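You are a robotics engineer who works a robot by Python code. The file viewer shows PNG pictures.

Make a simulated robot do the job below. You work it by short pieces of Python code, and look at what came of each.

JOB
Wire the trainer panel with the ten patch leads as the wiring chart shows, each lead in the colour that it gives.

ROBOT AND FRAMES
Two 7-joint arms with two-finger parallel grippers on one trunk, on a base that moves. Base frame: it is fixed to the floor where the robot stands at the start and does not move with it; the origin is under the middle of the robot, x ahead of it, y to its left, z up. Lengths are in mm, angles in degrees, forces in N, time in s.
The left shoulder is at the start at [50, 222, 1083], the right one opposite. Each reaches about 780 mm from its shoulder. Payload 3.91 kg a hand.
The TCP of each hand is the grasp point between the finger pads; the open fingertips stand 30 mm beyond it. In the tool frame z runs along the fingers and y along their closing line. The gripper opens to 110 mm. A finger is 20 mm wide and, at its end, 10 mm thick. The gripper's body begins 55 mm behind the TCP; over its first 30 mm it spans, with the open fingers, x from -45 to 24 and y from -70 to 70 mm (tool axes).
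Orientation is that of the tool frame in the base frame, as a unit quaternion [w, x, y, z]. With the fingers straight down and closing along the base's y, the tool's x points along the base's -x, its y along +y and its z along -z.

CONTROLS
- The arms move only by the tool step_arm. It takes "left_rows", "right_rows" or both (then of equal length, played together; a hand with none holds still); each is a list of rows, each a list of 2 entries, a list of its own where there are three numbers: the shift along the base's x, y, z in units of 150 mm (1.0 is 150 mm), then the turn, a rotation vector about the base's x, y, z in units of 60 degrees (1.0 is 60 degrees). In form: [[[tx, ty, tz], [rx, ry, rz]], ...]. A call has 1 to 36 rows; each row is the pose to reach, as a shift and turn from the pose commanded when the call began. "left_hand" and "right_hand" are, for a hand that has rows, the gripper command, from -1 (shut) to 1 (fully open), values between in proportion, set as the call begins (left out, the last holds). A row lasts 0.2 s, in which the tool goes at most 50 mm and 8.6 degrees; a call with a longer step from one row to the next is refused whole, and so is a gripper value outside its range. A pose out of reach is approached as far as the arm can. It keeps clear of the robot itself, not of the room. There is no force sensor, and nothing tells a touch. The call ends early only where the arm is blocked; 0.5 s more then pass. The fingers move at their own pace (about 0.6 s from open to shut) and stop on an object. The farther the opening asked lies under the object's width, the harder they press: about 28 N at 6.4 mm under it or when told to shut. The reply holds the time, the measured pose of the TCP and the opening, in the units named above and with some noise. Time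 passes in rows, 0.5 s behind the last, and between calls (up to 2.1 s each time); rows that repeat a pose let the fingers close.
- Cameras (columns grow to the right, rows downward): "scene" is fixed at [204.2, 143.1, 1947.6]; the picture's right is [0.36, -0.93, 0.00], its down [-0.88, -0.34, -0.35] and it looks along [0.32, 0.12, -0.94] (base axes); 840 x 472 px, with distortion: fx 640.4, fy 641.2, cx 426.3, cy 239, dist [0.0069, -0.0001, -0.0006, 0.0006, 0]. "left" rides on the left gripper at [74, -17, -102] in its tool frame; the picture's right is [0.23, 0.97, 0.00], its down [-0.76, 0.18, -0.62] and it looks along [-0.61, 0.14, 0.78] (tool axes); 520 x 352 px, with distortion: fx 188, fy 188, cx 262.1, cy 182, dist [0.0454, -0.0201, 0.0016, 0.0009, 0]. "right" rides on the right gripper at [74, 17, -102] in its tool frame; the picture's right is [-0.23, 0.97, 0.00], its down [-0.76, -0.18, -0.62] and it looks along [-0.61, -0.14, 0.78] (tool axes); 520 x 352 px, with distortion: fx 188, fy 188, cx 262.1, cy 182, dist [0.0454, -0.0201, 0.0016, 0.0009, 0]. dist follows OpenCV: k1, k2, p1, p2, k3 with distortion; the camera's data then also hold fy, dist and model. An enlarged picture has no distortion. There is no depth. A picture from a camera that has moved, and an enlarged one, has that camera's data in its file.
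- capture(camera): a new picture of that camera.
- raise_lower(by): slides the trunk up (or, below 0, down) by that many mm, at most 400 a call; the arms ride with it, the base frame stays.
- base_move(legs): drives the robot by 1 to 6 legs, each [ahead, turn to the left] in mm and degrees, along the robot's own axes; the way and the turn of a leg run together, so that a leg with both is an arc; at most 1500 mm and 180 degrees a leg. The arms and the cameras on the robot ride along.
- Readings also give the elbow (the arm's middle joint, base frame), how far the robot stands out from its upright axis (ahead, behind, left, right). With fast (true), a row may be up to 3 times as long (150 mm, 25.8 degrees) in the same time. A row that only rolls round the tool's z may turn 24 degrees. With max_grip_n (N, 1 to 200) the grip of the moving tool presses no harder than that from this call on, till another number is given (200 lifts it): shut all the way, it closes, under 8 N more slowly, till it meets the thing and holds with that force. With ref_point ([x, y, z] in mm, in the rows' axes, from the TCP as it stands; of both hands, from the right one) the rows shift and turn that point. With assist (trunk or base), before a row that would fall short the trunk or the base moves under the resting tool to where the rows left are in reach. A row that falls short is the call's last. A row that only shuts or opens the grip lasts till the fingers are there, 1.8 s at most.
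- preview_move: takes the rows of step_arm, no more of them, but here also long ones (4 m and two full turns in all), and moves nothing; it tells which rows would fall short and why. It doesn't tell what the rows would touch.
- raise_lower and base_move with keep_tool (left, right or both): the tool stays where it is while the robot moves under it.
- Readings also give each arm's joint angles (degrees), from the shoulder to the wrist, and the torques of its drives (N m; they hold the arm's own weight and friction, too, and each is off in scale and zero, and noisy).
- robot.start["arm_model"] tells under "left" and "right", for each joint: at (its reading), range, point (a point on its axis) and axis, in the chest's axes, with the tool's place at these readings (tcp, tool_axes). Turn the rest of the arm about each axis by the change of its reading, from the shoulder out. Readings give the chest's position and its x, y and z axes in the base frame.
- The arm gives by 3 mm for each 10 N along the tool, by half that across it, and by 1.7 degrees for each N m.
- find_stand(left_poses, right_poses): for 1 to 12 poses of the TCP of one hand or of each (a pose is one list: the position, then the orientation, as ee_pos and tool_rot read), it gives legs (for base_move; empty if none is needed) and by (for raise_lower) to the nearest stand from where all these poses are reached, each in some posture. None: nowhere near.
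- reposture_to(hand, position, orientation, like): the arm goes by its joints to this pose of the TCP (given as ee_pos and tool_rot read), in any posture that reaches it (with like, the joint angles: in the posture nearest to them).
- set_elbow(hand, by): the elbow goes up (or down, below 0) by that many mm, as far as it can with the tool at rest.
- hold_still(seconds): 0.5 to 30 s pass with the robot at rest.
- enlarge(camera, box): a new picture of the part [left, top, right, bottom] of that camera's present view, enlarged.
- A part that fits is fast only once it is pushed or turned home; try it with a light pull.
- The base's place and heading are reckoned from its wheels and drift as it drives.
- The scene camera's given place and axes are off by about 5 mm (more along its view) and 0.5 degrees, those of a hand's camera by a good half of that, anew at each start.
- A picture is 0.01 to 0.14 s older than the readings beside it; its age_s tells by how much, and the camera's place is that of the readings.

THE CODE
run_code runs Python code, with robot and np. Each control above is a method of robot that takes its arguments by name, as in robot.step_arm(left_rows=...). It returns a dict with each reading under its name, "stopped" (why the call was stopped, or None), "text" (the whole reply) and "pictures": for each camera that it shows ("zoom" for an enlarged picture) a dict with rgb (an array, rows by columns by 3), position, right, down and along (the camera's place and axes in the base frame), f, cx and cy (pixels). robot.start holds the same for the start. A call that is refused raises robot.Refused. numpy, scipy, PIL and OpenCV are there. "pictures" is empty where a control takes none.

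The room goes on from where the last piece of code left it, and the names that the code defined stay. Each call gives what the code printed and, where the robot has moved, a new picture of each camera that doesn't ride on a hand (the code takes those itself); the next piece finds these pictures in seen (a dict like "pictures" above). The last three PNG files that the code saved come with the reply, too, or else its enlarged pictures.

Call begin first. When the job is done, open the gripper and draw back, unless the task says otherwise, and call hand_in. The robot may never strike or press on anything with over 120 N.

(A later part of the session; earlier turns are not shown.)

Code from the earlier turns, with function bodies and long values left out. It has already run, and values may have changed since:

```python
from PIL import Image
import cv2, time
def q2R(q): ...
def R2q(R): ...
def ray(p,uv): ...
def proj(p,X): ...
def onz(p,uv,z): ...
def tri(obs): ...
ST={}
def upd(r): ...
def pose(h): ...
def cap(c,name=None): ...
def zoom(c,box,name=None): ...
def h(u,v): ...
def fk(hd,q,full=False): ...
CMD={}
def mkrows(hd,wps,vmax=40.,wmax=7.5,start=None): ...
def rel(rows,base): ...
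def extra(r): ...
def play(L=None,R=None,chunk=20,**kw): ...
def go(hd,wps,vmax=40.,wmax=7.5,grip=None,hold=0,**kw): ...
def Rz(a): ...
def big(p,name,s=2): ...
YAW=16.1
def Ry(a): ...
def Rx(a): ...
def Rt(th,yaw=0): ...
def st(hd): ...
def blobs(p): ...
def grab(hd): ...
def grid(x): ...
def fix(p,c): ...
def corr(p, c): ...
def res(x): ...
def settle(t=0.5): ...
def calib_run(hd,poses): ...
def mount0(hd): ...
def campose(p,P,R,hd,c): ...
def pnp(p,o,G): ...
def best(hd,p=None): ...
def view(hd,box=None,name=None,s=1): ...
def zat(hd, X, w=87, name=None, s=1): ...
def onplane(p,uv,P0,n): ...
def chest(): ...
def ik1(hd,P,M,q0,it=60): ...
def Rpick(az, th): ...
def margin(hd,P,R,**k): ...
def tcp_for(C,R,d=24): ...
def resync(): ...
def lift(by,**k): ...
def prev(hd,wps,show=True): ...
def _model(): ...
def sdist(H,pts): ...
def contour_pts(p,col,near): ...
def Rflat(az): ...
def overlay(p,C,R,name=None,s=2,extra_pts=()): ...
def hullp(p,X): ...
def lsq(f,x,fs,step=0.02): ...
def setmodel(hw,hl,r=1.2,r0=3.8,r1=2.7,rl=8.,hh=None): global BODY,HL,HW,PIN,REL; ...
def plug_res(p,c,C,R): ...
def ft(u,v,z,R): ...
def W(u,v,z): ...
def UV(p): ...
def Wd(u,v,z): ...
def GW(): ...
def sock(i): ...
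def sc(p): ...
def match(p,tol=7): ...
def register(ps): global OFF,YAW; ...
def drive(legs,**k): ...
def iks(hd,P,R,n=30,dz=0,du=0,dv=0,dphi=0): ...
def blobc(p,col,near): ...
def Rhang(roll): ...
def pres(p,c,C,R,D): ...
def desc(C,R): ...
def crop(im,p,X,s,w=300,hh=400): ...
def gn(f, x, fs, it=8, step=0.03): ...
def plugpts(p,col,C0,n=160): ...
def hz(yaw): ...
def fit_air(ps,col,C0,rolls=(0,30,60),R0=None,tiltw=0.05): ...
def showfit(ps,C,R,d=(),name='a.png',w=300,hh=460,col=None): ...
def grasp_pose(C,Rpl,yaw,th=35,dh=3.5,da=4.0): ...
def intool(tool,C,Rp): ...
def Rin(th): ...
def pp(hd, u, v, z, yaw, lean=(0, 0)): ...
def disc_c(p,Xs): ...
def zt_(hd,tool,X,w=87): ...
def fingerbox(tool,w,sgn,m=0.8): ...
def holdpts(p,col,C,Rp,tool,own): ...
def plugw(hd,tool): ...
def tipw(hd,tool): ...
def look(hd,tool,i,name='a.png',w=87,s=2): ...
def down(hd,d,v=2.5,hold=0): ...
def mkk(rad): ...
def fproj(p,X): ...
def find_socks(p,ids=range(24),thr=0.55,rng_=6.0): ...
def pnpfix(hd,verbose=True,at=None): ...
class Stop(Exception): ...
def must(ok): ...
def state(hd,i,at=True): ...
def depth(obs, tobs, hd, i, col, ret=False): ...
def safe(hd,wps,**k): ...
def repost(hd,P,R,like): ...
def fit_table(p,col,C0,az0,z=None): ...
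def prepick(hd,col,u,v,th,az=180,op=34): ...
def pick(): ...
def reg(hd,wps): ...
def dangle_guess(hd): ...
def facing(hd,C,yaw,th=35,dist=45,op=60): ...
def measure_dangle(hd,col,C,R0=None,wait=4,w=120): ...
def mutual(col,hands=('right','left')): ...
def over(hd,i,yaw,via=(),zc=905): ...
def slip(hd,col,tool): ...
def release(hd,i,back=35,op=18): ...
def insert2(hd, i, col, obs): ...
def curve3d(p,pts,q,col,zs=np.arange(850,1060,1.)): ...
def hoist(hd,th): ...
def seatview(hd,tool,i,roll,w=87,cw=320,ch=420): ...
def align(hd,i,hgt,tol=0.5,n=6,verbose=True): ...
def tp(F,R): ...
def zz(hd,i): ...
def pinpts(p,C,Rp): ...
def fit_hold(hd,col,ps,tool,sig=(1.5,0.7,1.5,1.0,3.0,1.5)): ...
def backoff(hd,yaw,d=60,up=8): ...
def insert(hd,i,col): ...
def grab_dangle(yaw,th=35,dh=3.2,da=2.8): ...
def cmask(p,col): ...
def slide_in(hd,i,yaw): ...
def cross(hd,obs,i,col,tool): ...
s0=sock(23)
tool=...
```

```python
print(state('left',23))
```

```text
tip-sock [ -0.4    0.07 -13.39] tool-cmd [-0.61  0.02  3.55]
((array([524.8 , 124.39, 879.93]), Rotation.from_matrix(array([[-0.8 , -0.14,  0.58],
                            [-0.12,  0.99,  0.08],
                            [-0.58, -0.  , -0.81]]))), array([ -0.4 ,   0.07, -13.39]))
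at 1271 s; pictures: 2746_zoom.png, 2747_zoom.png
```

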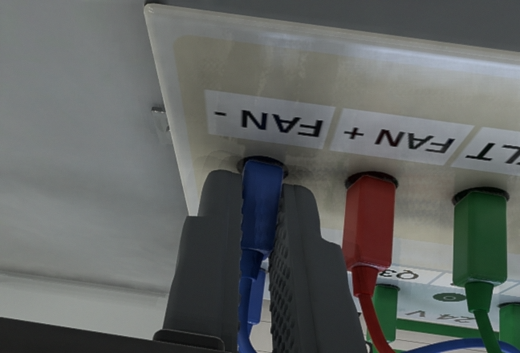

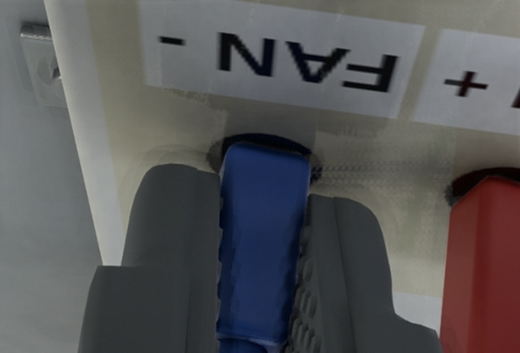

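```python
must(down('left',2)); settle(); state('left',23)
must(down('left',-3.5)); settle(); t,e=state('left',23)
```

```text
tip-sock [ -0.3    0.19 -13.32] tool-cmd [-0.44  0.13  5.64]
tip-sock [ -0.3    0.16 -13.34] tool-cmd [-0.44  0.19  2.11]
at 1273 s; pictures: scene, 2752_zoom.png, 2756_zoom.png, 2757_zoom.png
```

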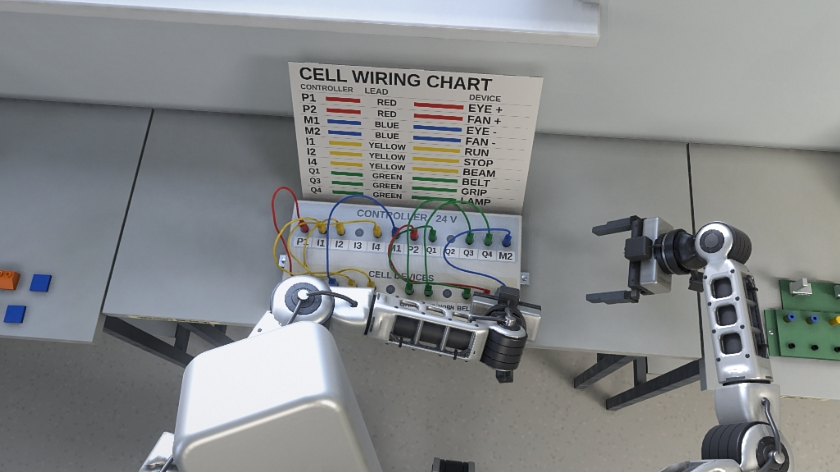

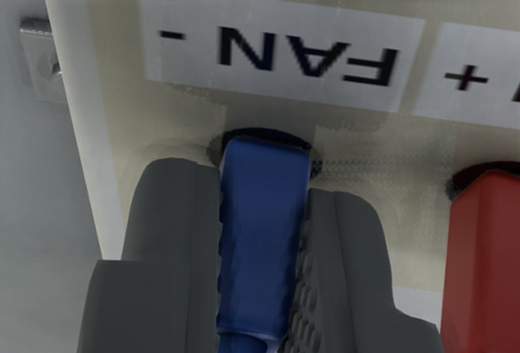

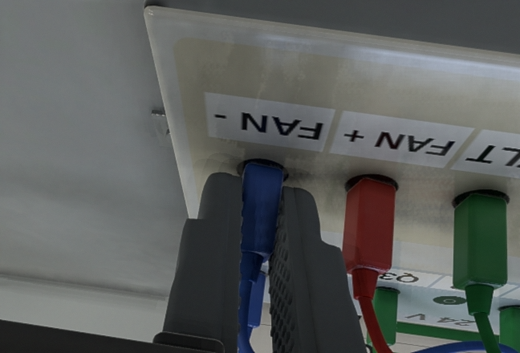

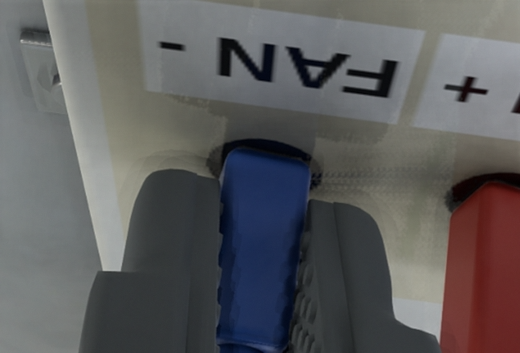

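```python
must(down('left',-1.5)); settle(); t,e=state('left',23)
release('left',23,back=6,op=17)
backoff('left',-8,45,4); settle()
tl=pnpfix('left',at=GW()[23])
im=seatview('left',tl,23,-8,100,320,440)
Image.fromarray(im).save('a.png')
view('left',name='b.png',s=2)
print(st('left'))
```

```text
tip-sock [ -0.38   0.09 -13.38] tool-cmd [-0.39 -0.02  0.61]
pnp left [[19, 20, 21], [7, 21], []] [-0.59 -0.28  0.32  0.1   0.02 -0.07] rms 0.15
left UV [490.62 -23.92 886.1 ] z [ 0.58 -0.08 -0.81] x [-0.81  0.11 -0.58] w 16.8 q [72.5, -13.9, -100.9, 87.5, 37.9, -88.5, 100.2] el [ 439.  273. 1082.]
None
at 1278 s; pictures: scene, a.png, b.png
```

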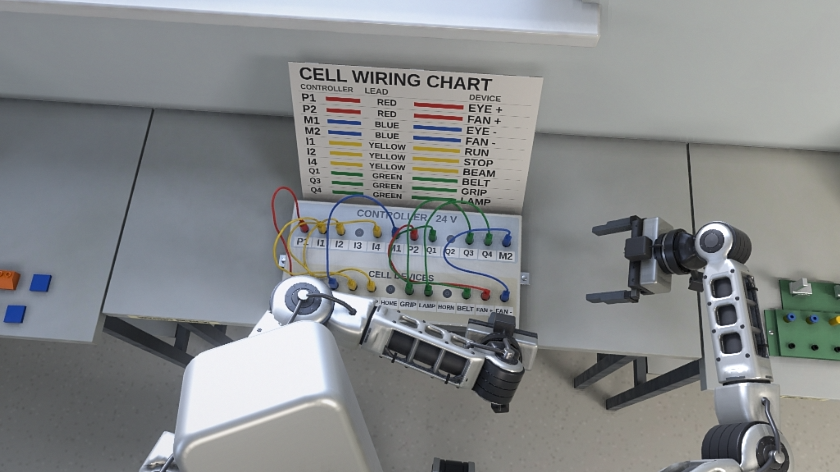

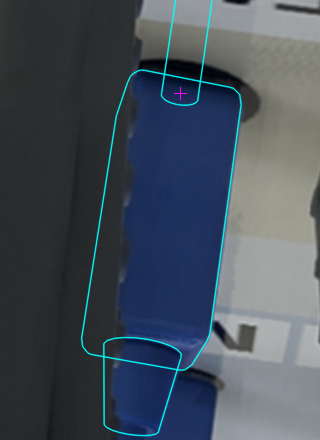

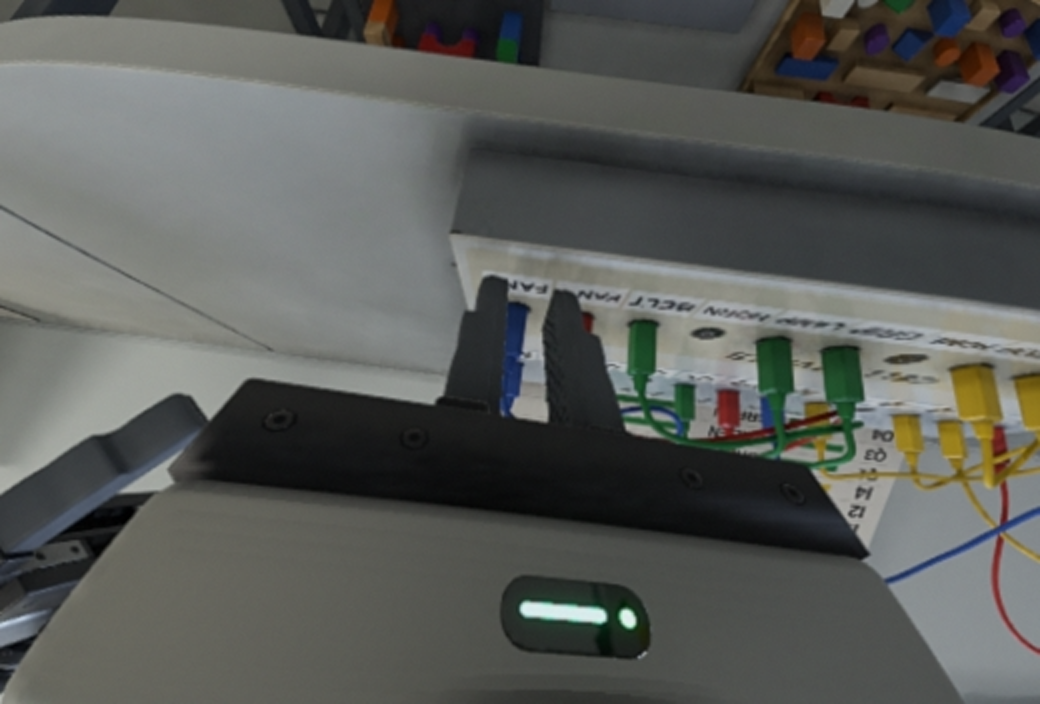

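```python
safe('left',[ft(485,0,890,Rt(28,-10))],vmax=15); 
P,R=CMD['left']; go('left',[(P,R)],grip=110,hold=4); settle()
ROLL={0:50,1:60,2:80,4:80,5:80,6:80,7:85,9:85,10:85,11:65,12:-15,13:-3,14:-1,15:-15,16:-8,18:-10,19:-6,21:-3,22:-15,23:-8}
NAMES='P1 I1 I2 I3 I4 M1 P2 Q1 Q2 Q3 Q4 M2 EYE+ BEAM EYE- RUN STOP HOME GRIP LAMP HORN BELT FAN+ FAN-'.split()
def inspect_(hd,idx,name='a.png',w=100):
    ims=[]
    for i in idx:
        tl=pnpfix(hd,verbose=True,at=GW()[i])
        im=np.ascontiguousarray(seatview(hd,tl,i,ROLL[i],w,220,440))
        cv2.putText(im,NAMES[i],(5,20),cv2.FONT_HERSHEY_SIMPLEX,0.7,(255,255,255),2)
        ims.append(im)
    Image.fromarray(np.hstack(ims)).save(name)
inspect_('left',[23,22,21,19,18])
view('left',name='b.png',s=2);
```

```text
pnp left [[17, 18, 19, 20, 21, 22, 23], [7, 8, 9, 10, 11, 20, 21, 22, 23], [22, 23]] [ 0.24 -0.47 -0.29  0.07  0.01  0.02] rms 0.21
pnp left [[17, 18, 19, 20, 21, 22, 23], [7, 8, 9, 11, 19, 20, 21, 22, 23], [21, 22, 23]] [ 0.26 -0.52 -0.37  0.07 -0.04  0.04] rms 0.21
pnp left [[17, 18, 19, 20, 21, 22, 23], [7, 8, 9, 10, 11, 18, 19, 20, 21, 22, 23], [20, 21, 22]] [ 0.42 -0.46 -0.56  0.06 -0.08  0.05] rms 0.21
pnp left [[17, 18, 19, 20, 21, 22, 23], [2, 3, 7, 8, 9, 10, 16, 17, 18, 19, 20, 21, 22], [18, 19, 20]] [ 0.64 -0.14 -0.71 -0.01 -0.1   0.01] rms 0.2
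pnp left [[17, 18, 19, 20, 21, 22, 23], [2, 3, 7, 8, 9, 15, 16, 17, 18, 19, 20, 21], [17, 18, 19]] [ 0.76 -0.04 -0.77 -0.03 -0.12  0.03] rms 0.22
at 1282 s; pictures: scene, a.png, b.png
```

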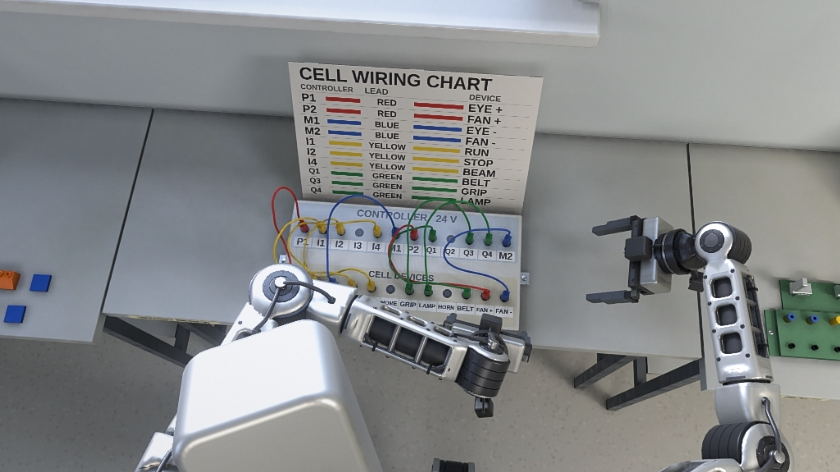

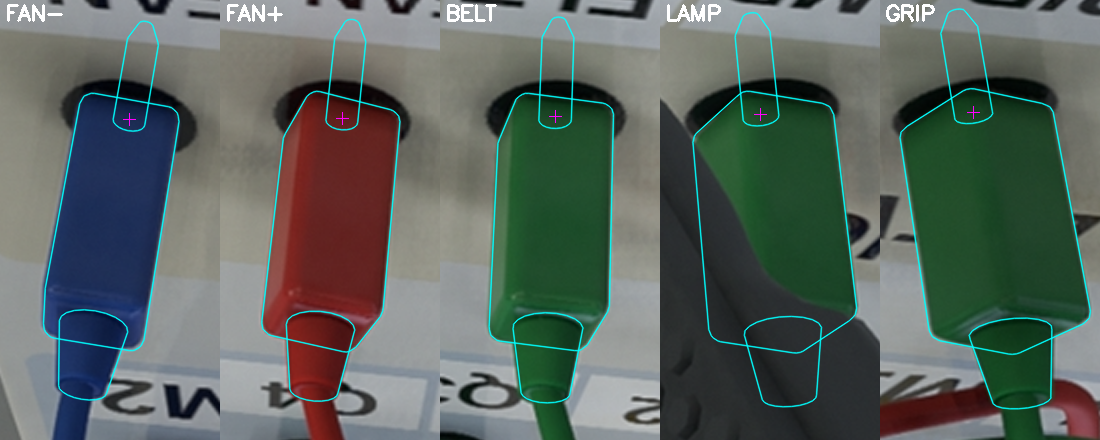

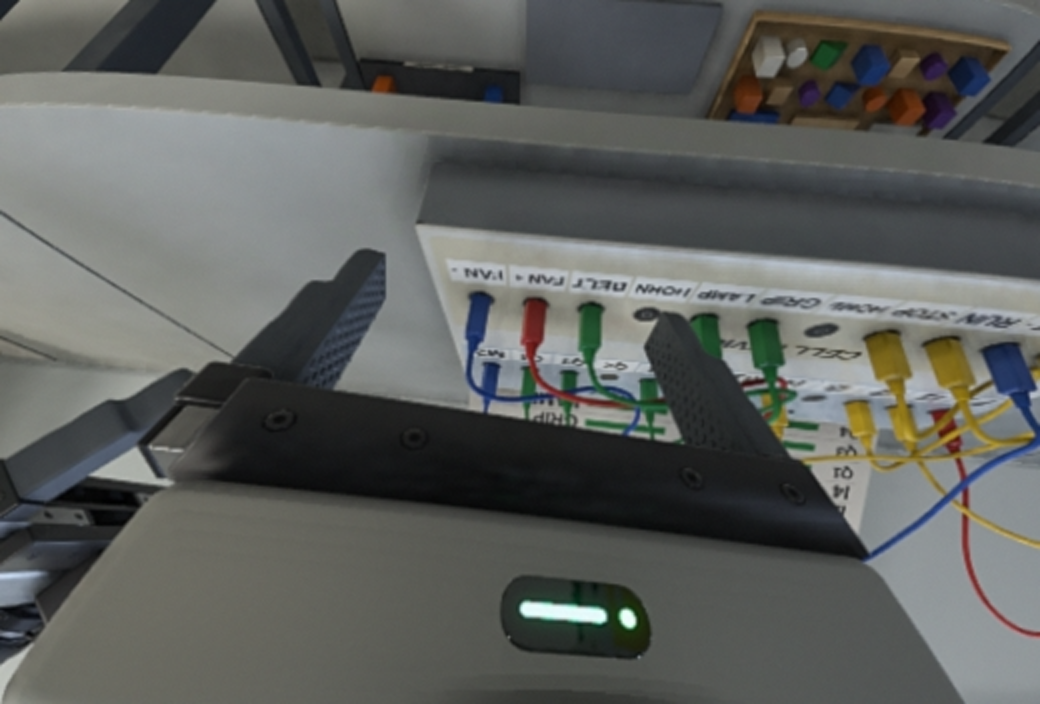

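```python
inspect_('left',[11,10,9,7],w=75)
inspect_('left',[16,15,14],name='b.png',w=100)
```

```text
pnp left [[17, 18, 19, 20, 21, 22, 23], [8, 9, 10, 11, 20, 21, 22, 23], [9, 11]] [ 0.15 -0.16 -0.12 -0.01  0.03 -0.07] rms 0.18
pnp left [[17, 18, 19, 20, 21, 22, 23], [7, 8, 9, 10, 11, 19, 20, 21, 22, 23], [8, 9, 11]] [ 0.26 -0.19 -0.21 -0.02  0.03 -0.06] rms 0.2
pnp left [[17, 18, 19, 20, 21, 22, 23], [7, 8, 9, 10, 11, 19, 20, 21, 22, 23], [7, 8, 9, 10, 11]] [ 0.23 -0.22 -0.22 -0.01  0.01 -0.06] rms 0.33
pnp left [[17, 18, 19, 20, 21, 22, 23], [3, 8, 9, 10, 11, 17, 18, 19, 20, 21, 22, 23], [7, 8, 9]] [ 0.41 -0.11 -0.51 -0.03 -0.06 -0.05] rms 0.33
pnp left [[17, 18, 19, 20, 21, 22, 23], [2, 3, 14, 15, 16, 17, 18, 19], [15, 16, 17]] [ 0.77  0.33 -0.82 -0.06 -0.2   0.02] rms 0.17
pnp left [[17, 18, 19, 20, 21, 22, 23], [2, 3, 14, 15, 16, 17, 18, 19], [14, 15, 16]] [ 0.7   0.29 -0.72 -0.07 -0.19  0.02] rms 0.16
pnp left [[17, 18, 19, 20, 21, 22, 23], [2, 3, 14, 15, 16, 17, 18, 19], [14, 15, 16]] [ 0.7   0.32 -0.72 -0.07 -0.19  0.  ] rms 0.17
at 1282 s; pictures: a.png, b.png
```

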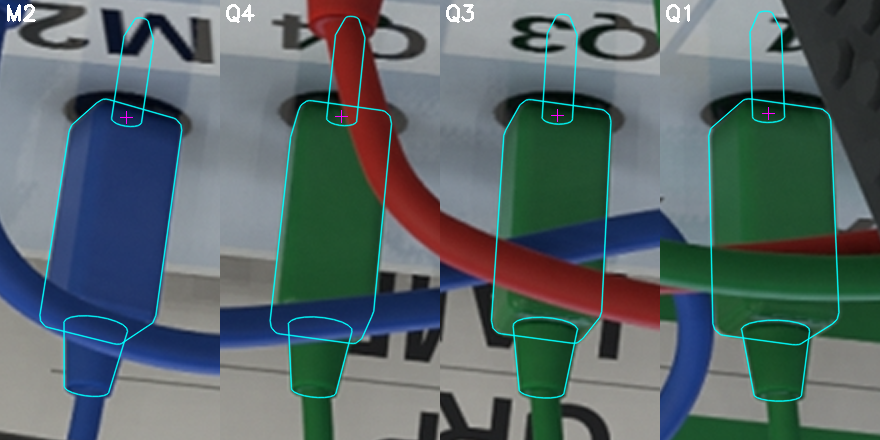

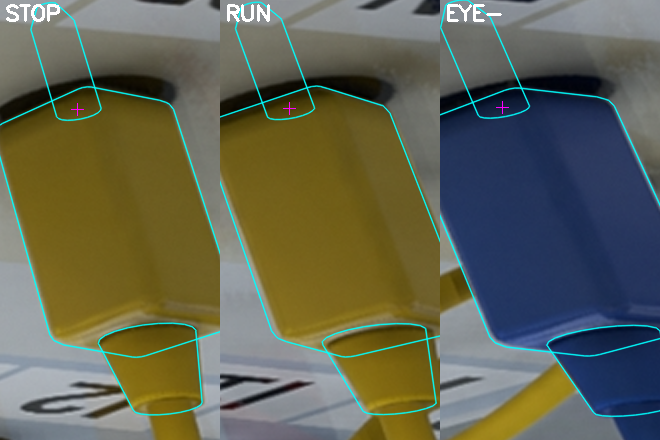

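```python
safe('left',[ft(482,135,890,Rt(26,-12))],vmax=20); settle()
st('left')
inspect_('left',[6,5,4,7],w=75)
inspect_('left',[19,18,16,15],name='b.png',w=100)
view('left',name='c.png',s=2);
```

```text
left UV [469.62 136.57 915.5 ] z [ 0.43 -0.09 -0.9 ] x [-0.88  0.19 -0.44] w 109.5 q [76.9, 17.9, -96.7, 122.5, 47.9, -90.2, 95.5] el [ 454.  434. 1101.]
pnp left [[13, 14, 15, 17, 18, 19, 20, 23], [4, 5, 6, 8, 9, 10, 15, 17, 18, 19, 20], [4, 6, 8]] [ 0.   -0.43  0.08 -0.    0.09 -0.14] rms 0.25
pnp left [[13, 14, 15, 17, 18, 19, 20, 23], [4, 5, 6, 8, 9, 10, 15, 17, 18, 19, 20], [4, 6]] [ 0.16 -0.31  0.01 -0.04  0.11 -0.15] rms 0.19
pnp left [[13, 14, 15, 17, 18, 19, 20, 23], [0, 4, 5, 6, 8, 9, 14, 15, 17, 18, 19, 20], [4, 6]] [ 0.13 -0.27 -0.11 -0.06  0.07 -0.17] rms 0.2
pnp left [[13, 14, 15, 17, 18, 19, 20, 23], [4, 5, 6, 8, 9, 10, 17, 18, 19, 20], [6, 8, 9]] [-0.01 -0.27  0.21 -0.04  0.13 -0.17] rms 0.2
pnp left [[13, 14, 15, 17, 18, 19, 20, 23], [4, 5, 6, 8, 9, 10, 17, 18, 19, 20], [18, 19, 20]] [-0.07 -0.61 -0.05  0.06  0.06 -0.1 ] rms 0.2
pnp left [[13, 14, 15, 17, 18, 19, 20, 23], [4, 5, 6, 8, 9, 10, 15, 17, 18, 19, 20], [17, 18, 19]] [-0.02 -0.67 -0.19  0.03  0.01 -0.07] rms 0.23
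pnp left [[13, 14, 15, 17, 18, 19, 20, 23], [0, 4, 5, 6, 8, 13, 14, 15, 17, 18, 19], [15, 17]] [ 0.34 -0.34 -0.45 -0.02 -0.02 -0.1 ] rms 0.22
pnp left [[13, 14, 15, 17, 18, 19, 20, 23], [0, 4, 5, 6, 12, 13, 14, 15, 17, 18], [14, 15]] [ 0.4  -0.23 -0.41 -0.06 -0.   -0.09] rms 0.22
at 1284 s; pictures: scene, a.png, b.png, c.png
```

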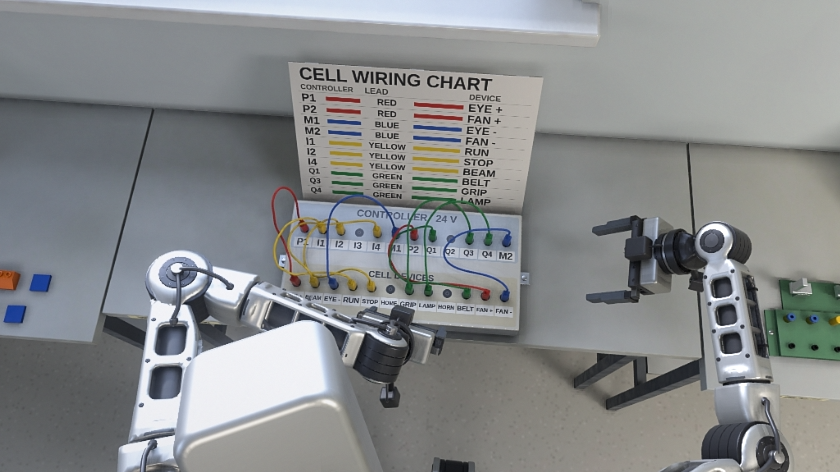

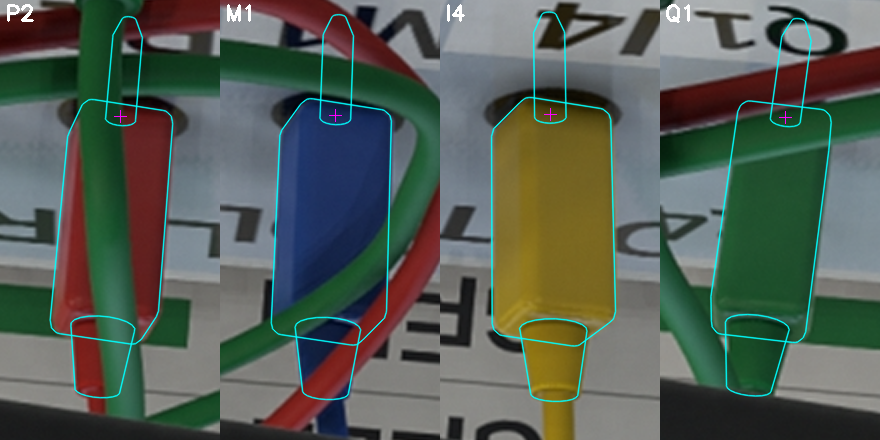

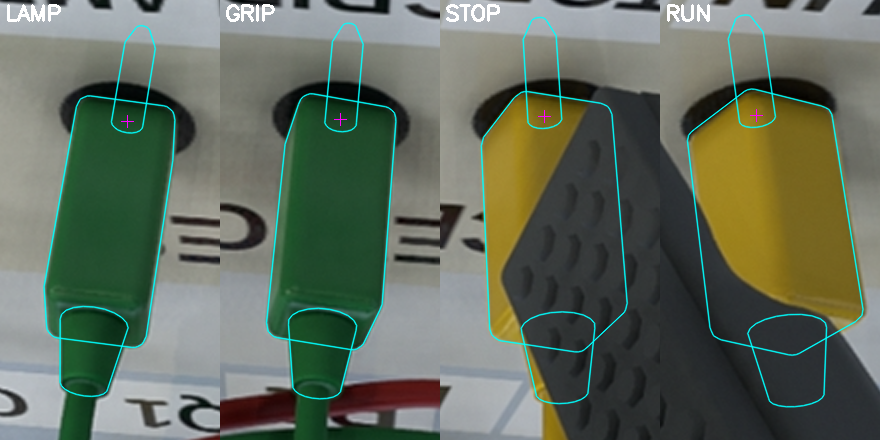

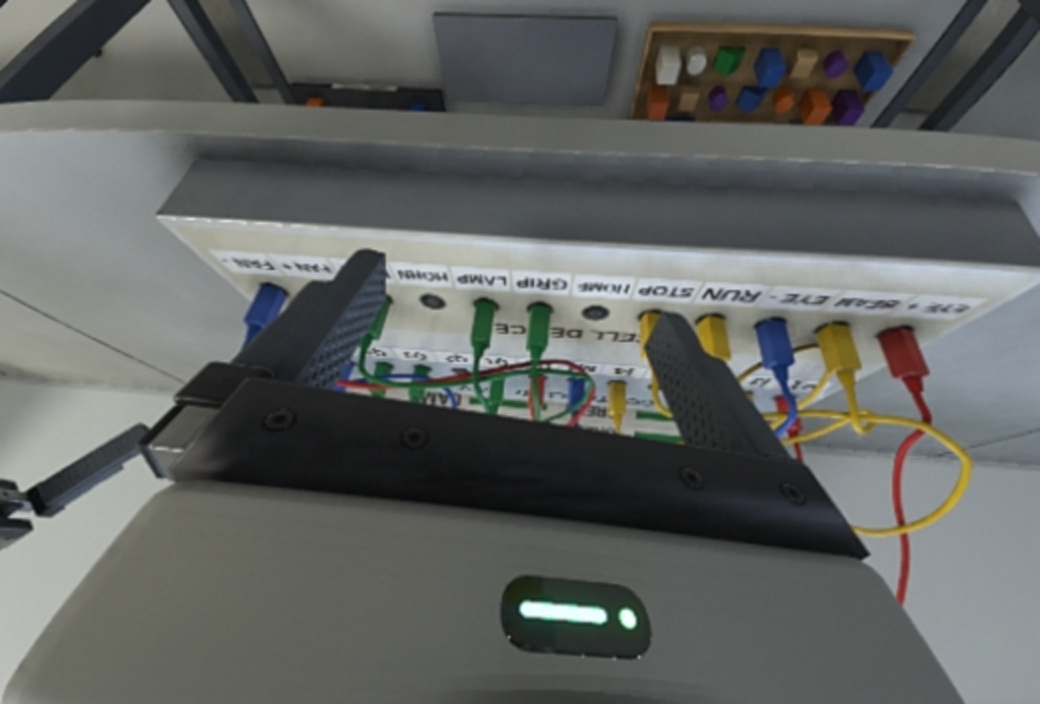

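```python
for th,u,v in [(24,485,260),(20,485,260),(20,485,230),(24,485,215)]:
    r=prev('left',[ft(u,v,890,Rt(th,-12))],False)
    print(th,u,v,r['text'][:200])
```

```text
24 485 260 every row is in reach
20 485 260 every row is in reach
20 485 230 every row is in reach
24 485 215 every row is in reach
at 1284 s; pictures: scene
```

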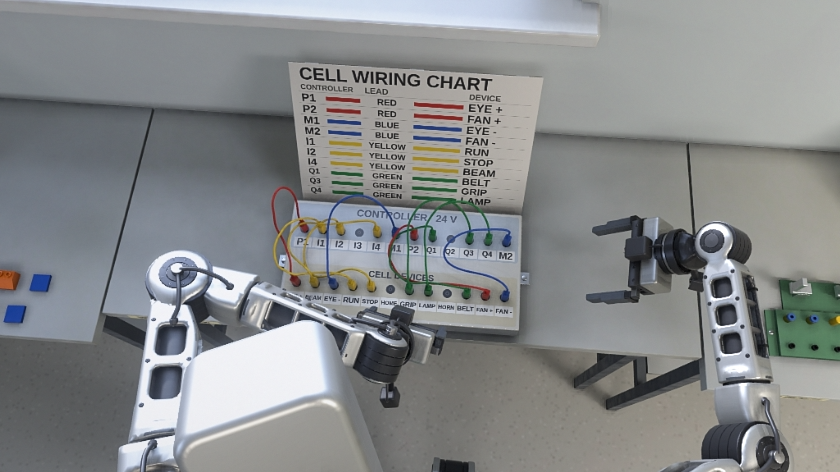

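```python
safe('left',[ft(483,262,890,Rt(24,-12))],vmax=15); settle()
st('left')
inspect_('left',[2,1,0],w=75)
inspect_('left',[16,15,14,13,12],name='b.png',w=100)
view('left',name='c.png',s=2);
```

```text
left UV [470.71 265.78 917.4 ] z [ 0.4  -0.09 -0.91] x [-0.89  0.19 -0.41] w 109.5 q [77.9, 47.2, -97.9, 136.6, 48.1, -80.9, 83.3] el [ 389.  569. 1123.]
pnp left [[12, 13, 14, 15, 16], [1, 2, 3, 4, 5, 6, 7, 12, 13, 14, 15, 16, 17], [1, 3, 4]] [-0.53  0.43  0.11 -0.11 -0.04 -0.2 ] rms 0.18
pnp left [[13, 14, 15, 16], [1, 2, 3, 4, 5, 6, 12, 13, 14, 15, 16], [1, 3]] [-0.26  0.57 -0.11 -0.14 -0.07 -0.2 ] rms 0.16
pnp left [[13, 14, 15, 16], [1, 2, 3, 4, 13, 14, 15, 16], [1]] [-0.21  0.56 -0.14 -0.14 -0.07 -0.19] rms 0.19
pnp left [[13, 14, 15, 16], [1, 2, 3, 4, 5, 6, 7, 13, 14, 15, 16, 17], [15, 16, 17]] [-0.85  0.19  0.27 -0.04 -0.06 -0.14] rms 0.2
pnp left [[13, 14, 15, 16, 17], [1, 2, 3, 4, 5, 6, 7, 13, 14, 15, 16, 17], [14, 15, 16]] [-0.53  0.25  0.05 -0.06 -0.07 -0.13] rms 0.2
pnp left [[12, 13, 14, 15, 16], [1, 2, 3, 4, 5, 6, 13, 14, 15, 16, 17], [13, 14, 15]] [-0.51  0.18 -0.1  -0.04 -0.11 -0.12] rms 0.2
pnp left [[12, 13, 14, 15, 16, 17], [1, 2, 3, 4, 5, 12, 13, 14, 15, 16], [12, 13, 14]] [-0.25  0.41 -0.25 -0.1  -0.14 -0.14] rms 0.19
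pnp left [[12, 13, 14, 15, 16, 17], [1, 2, 3, 13, 14, 15], [12, 13]] [-0.04  0.64 -0.36 -0.19 -0.16 -0.13] rms 0.19
at 1287 s; pictures: scene, a.png, b.png, c.png
```

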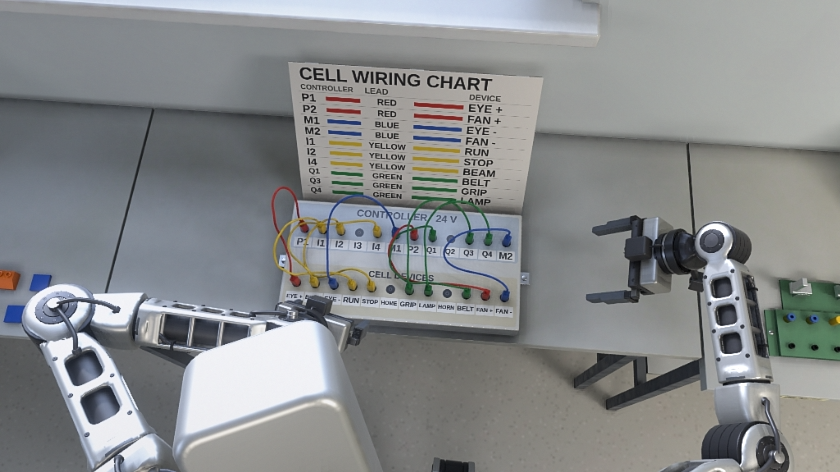

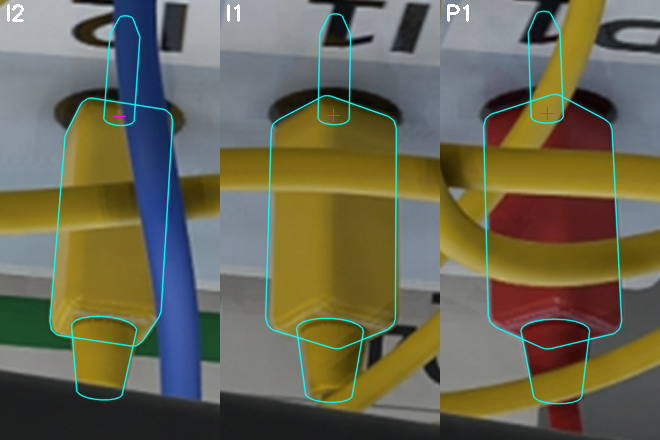

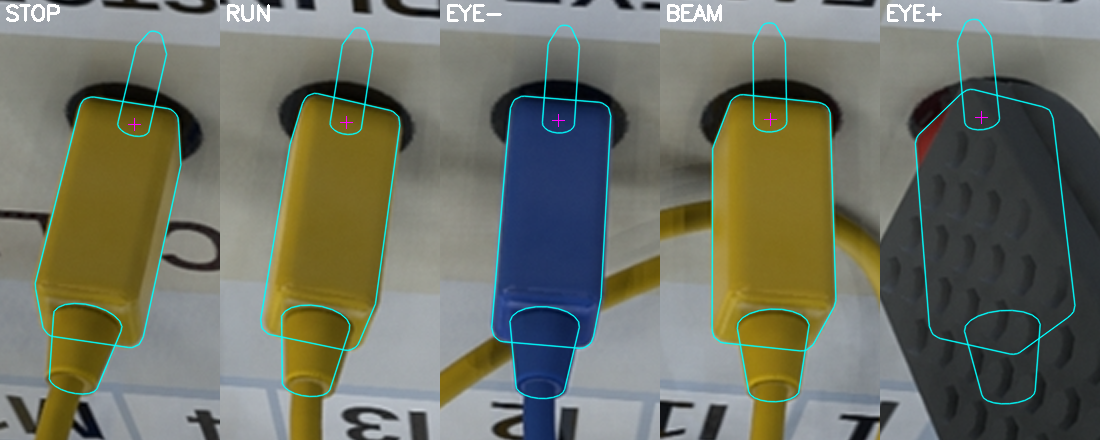

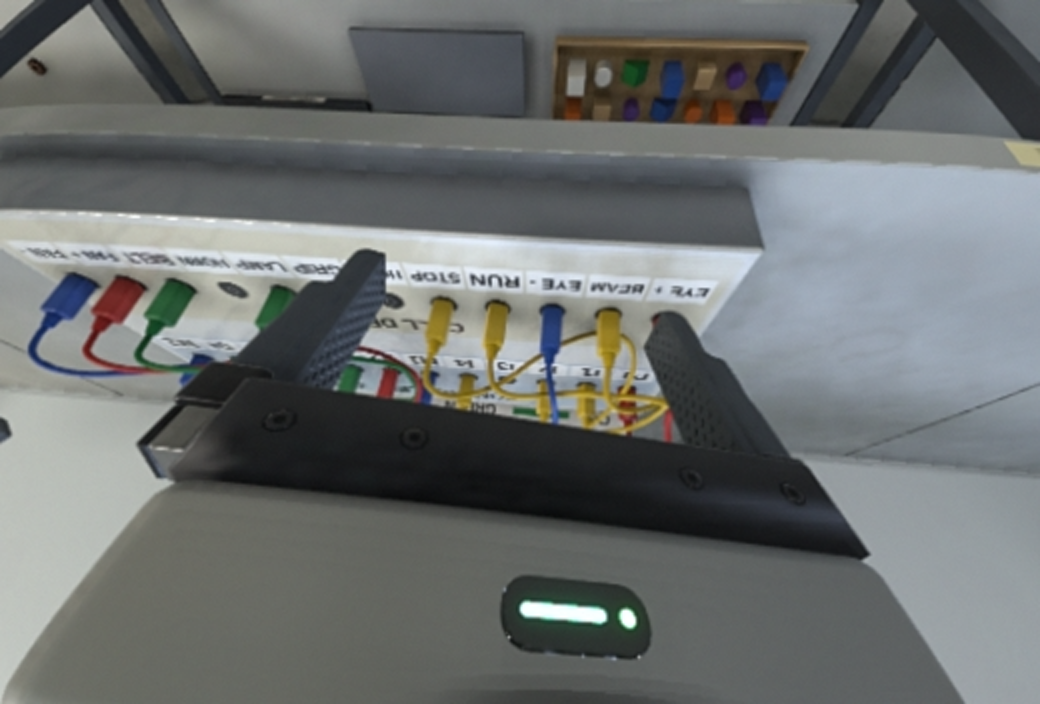

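```python
zoom('left',[0,5,87,64],'c.png')
safe('left',[ft(483,180,890,Rt(26,-12))],vmax=15); settle()
inspect_('left',[12,13,7,6,5],w=100)
view('left',name='b.png',s=2);
```

```text
pnp left [[12, 13, 15, 16, 17, 18, 19, 22], [12, 13, 15], [12, 13]] [-0.1   0.64 -0.18 -0.15 -0.04 -0.08] rms 0.18
pnp left [[12, 13, 15, 16, 17, 18, 19, 22], [3, 12, 13, 15, 16], [12]] [-0.1   0.53 -0.22 -0.13 -0.04 -0.05] rms 0.18
pnp left [[12, 13, 15, 16, 17, 18, 19, 22], [3, 6, 9, 15, 16, 17, 18, 19], [6, 9]] [-0.31  0.11  0.07 -0.02  0.05 -0.03] rms 0.28
pnp left [[12, 13, 15, 16, 17, 18, 19, 22], [3, 6, 9, 15, 16, 17, 18, 19], [6]] [-0.33  0.13  0.1  -0.01  0.06 -0.06] rms 0.19
pnp left [[12, 13, 15, 16, 17, 18, 19, 22], [3, 6, 15, 16, 17, 18, 19], [3, 6]] [-0.26  0.11  0.1  -0.01  0.1  -0.06] rms 0.2
at 1289 s; pictures: scene, c.png, a.png, b.png
```

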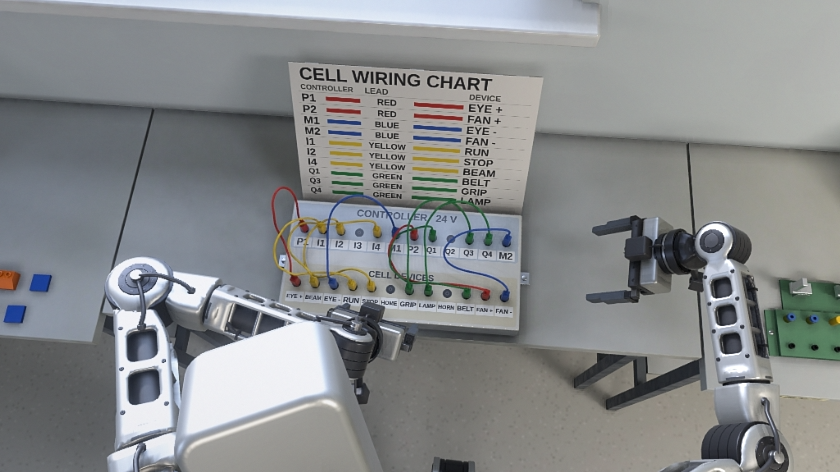

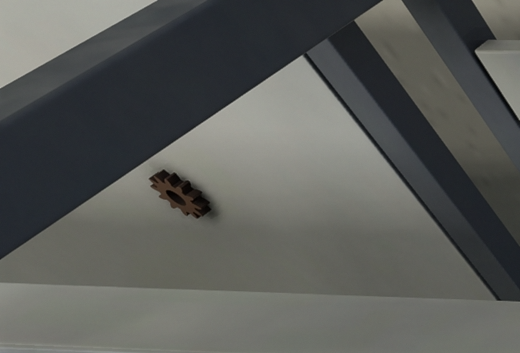

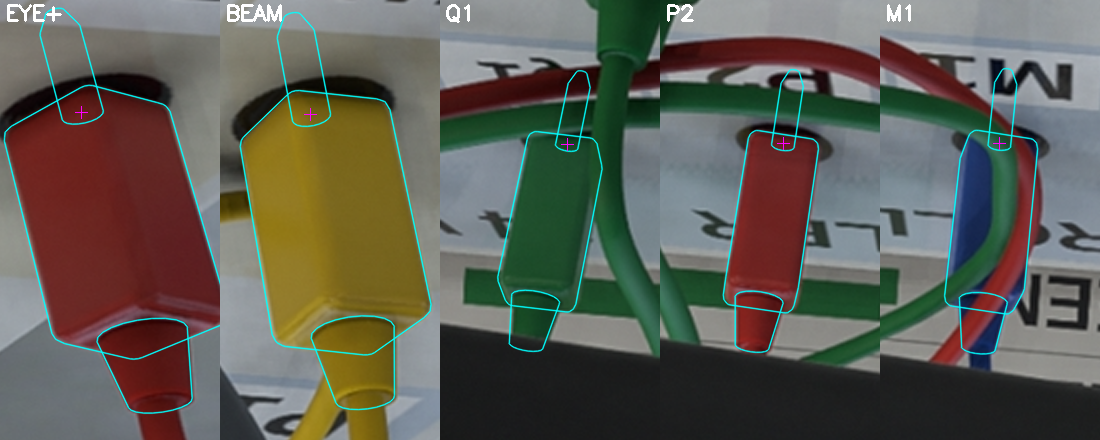

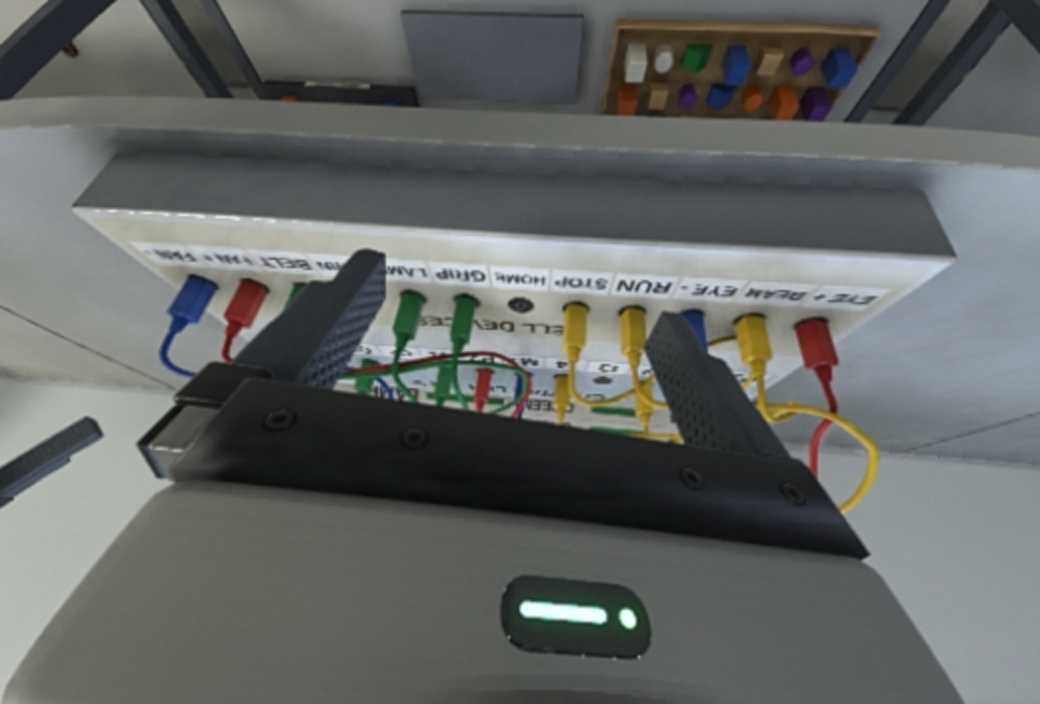

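```python
st('left'); st('right')
safe('left',[ft(470,130,930,Rt(27,-20))],vmax=20)
for wp in ([ft(470,100,950,Rt(28,-25)),ft(480,170,1100,Rt(30,-35))],):
    print(prev('left',wp,False)['text'][:300])
P,R=CMD['right']
for d in ([-100,-40,80],[-130,-60,100],[-60,-60,100]):
    print(d,prev('right',[(P+Rz(YAW).apply(d),R)],False)['text'][:300])
```

```text
left UV [470.96 182.75 916.6 ] z [ 0.43 -0.09 -0.9 ] x [-0.88  0.19 -0.44] w 109.5 q [77.1, 27.8, -96.7, 129.2, 47.1, -88.5, 92.8] el [ 440.  484. 1105.]
right UV [ 599.85 -189.53  942.3 ] z [ 0.06  0.67 -0.74] x [-0.06 -0.74 -0.67] w 110.0 q [55.8, 58.7, -53.1, 71.3, 113.4, -83.7, -81.7] el [ 299. -325. 1086.]
every row is in reach
[-100, -40, 80] every row is in reach
[-130, -60, 100] every row is in reach
[-60, -60, 100] every row is in reach
at 1290 s; pictures: scene
```

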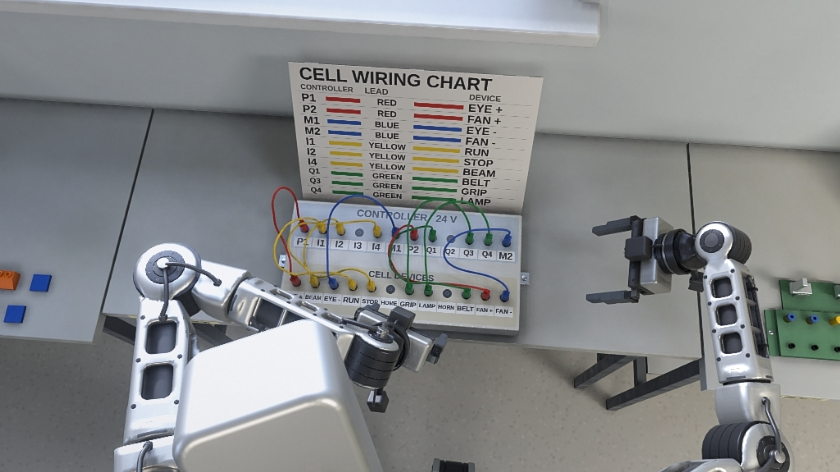

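```python
P,R=CMD['right']
safe('right',[(P+Rz(YAW).apply([-80,-40,80]),R)],vmax=25)
safe('left',[ft(470,100,960,Rt(28,-25))],vmax=20)
drive([[-90,0]])
st('left'); st('right')
zoom('scene',[260,170,540,335],'a.png')
zoom('scene',[280,55,550,215],'b.png')
a=robot.start['pictures']['scene']['rgb']; b=cap('scene')['rgb']
Image.fromarray(np.vstack([a,b])).save('c.png')
```

```text
base [  25.08  151.2  1173.  ] -1.337316955296405
left UV [367.58 109.48 984.1 ] z [ 0.43 -0.2  -0.88] x [-0.8   0.37 -0.47] w 109.5 q [83.4, 15.0, -89.3, 125.0, 56.1, -90.8, 85.4] el [ 373.  422. 1141.]
right UV [ 430.45 -225.64 1023.7 ] z [ 0.06  0.67 -0.74] x [-0.06 -0.74 -0.67] w 110.0 q [52.2, 77.8, -46.7, 88.3, 123.7, -87.3, -78.1] el [ 132. -360. 1140.]
at 1295 s; pictures: scene, a.png, b.png, c.png
```

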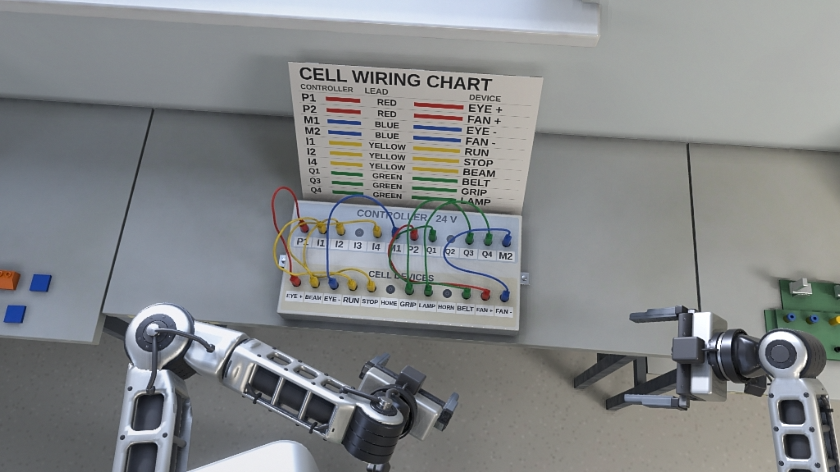

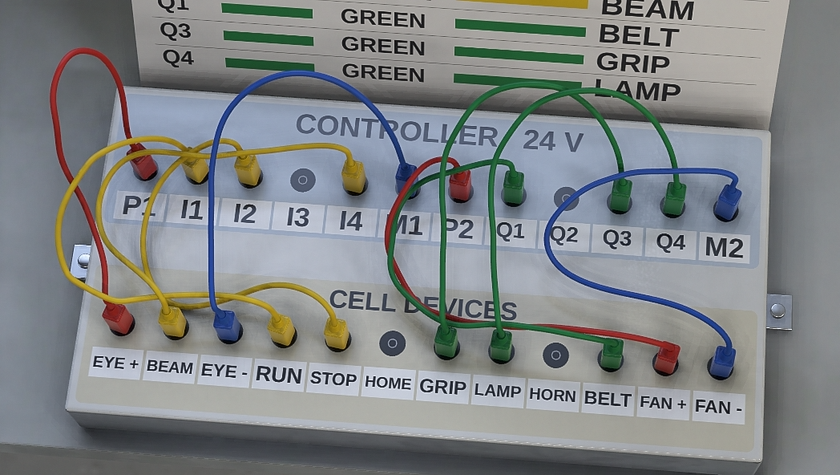

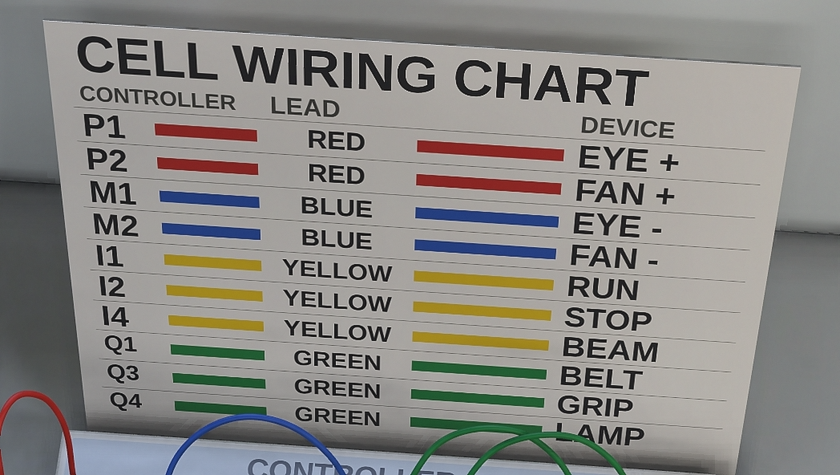

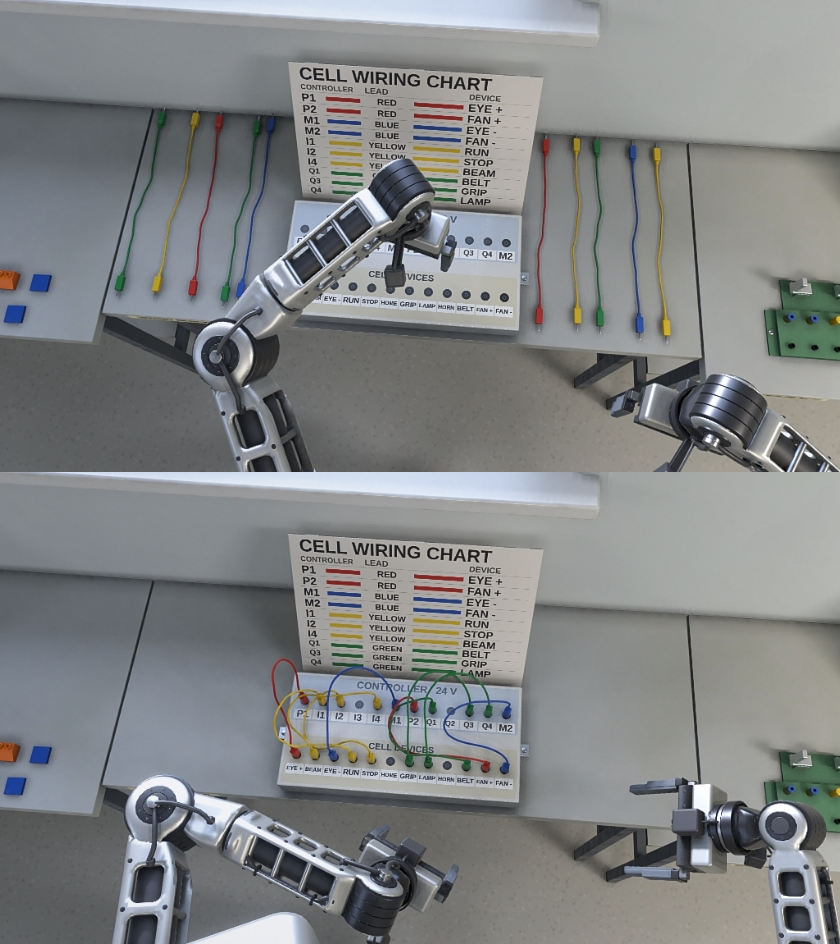

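```python
z0=zoom('scene',[260,170,540,335])['rgb'].astype(float)
robot.hold_still(seconds=10)
z1=zoom('scene',[260,170,540,335])['rgb'].astype(float)
d=np.abs(cv2.GaussianBlur(z0,(0,0),1.5)-cv2.GaussianBlur(z1,(0,0),1.5)).max(2); print('diff max',d.max(),'n>25',(d>25).sum())
p=zoom('scene',[265,212,405,298]); Image.fromarray(p['rgb']).resize((1400,int(1400*p['rgb'].shape[0]/p['rgb'].shape[1])),Image.LANCZOS).save('a.png')
p=zoom('scene',[375,190,525,315]); Image.fromarray(p['rgb']).resize((1100,int(1100*p['rgb'].shape[0]/p['rgb'].shape[1])),Image.LANCZOS).save('b.png')
```

```text
diff max 1.931531203665287 n>25 0
at 1305 s; pictures: scene, a.png, b.png
```

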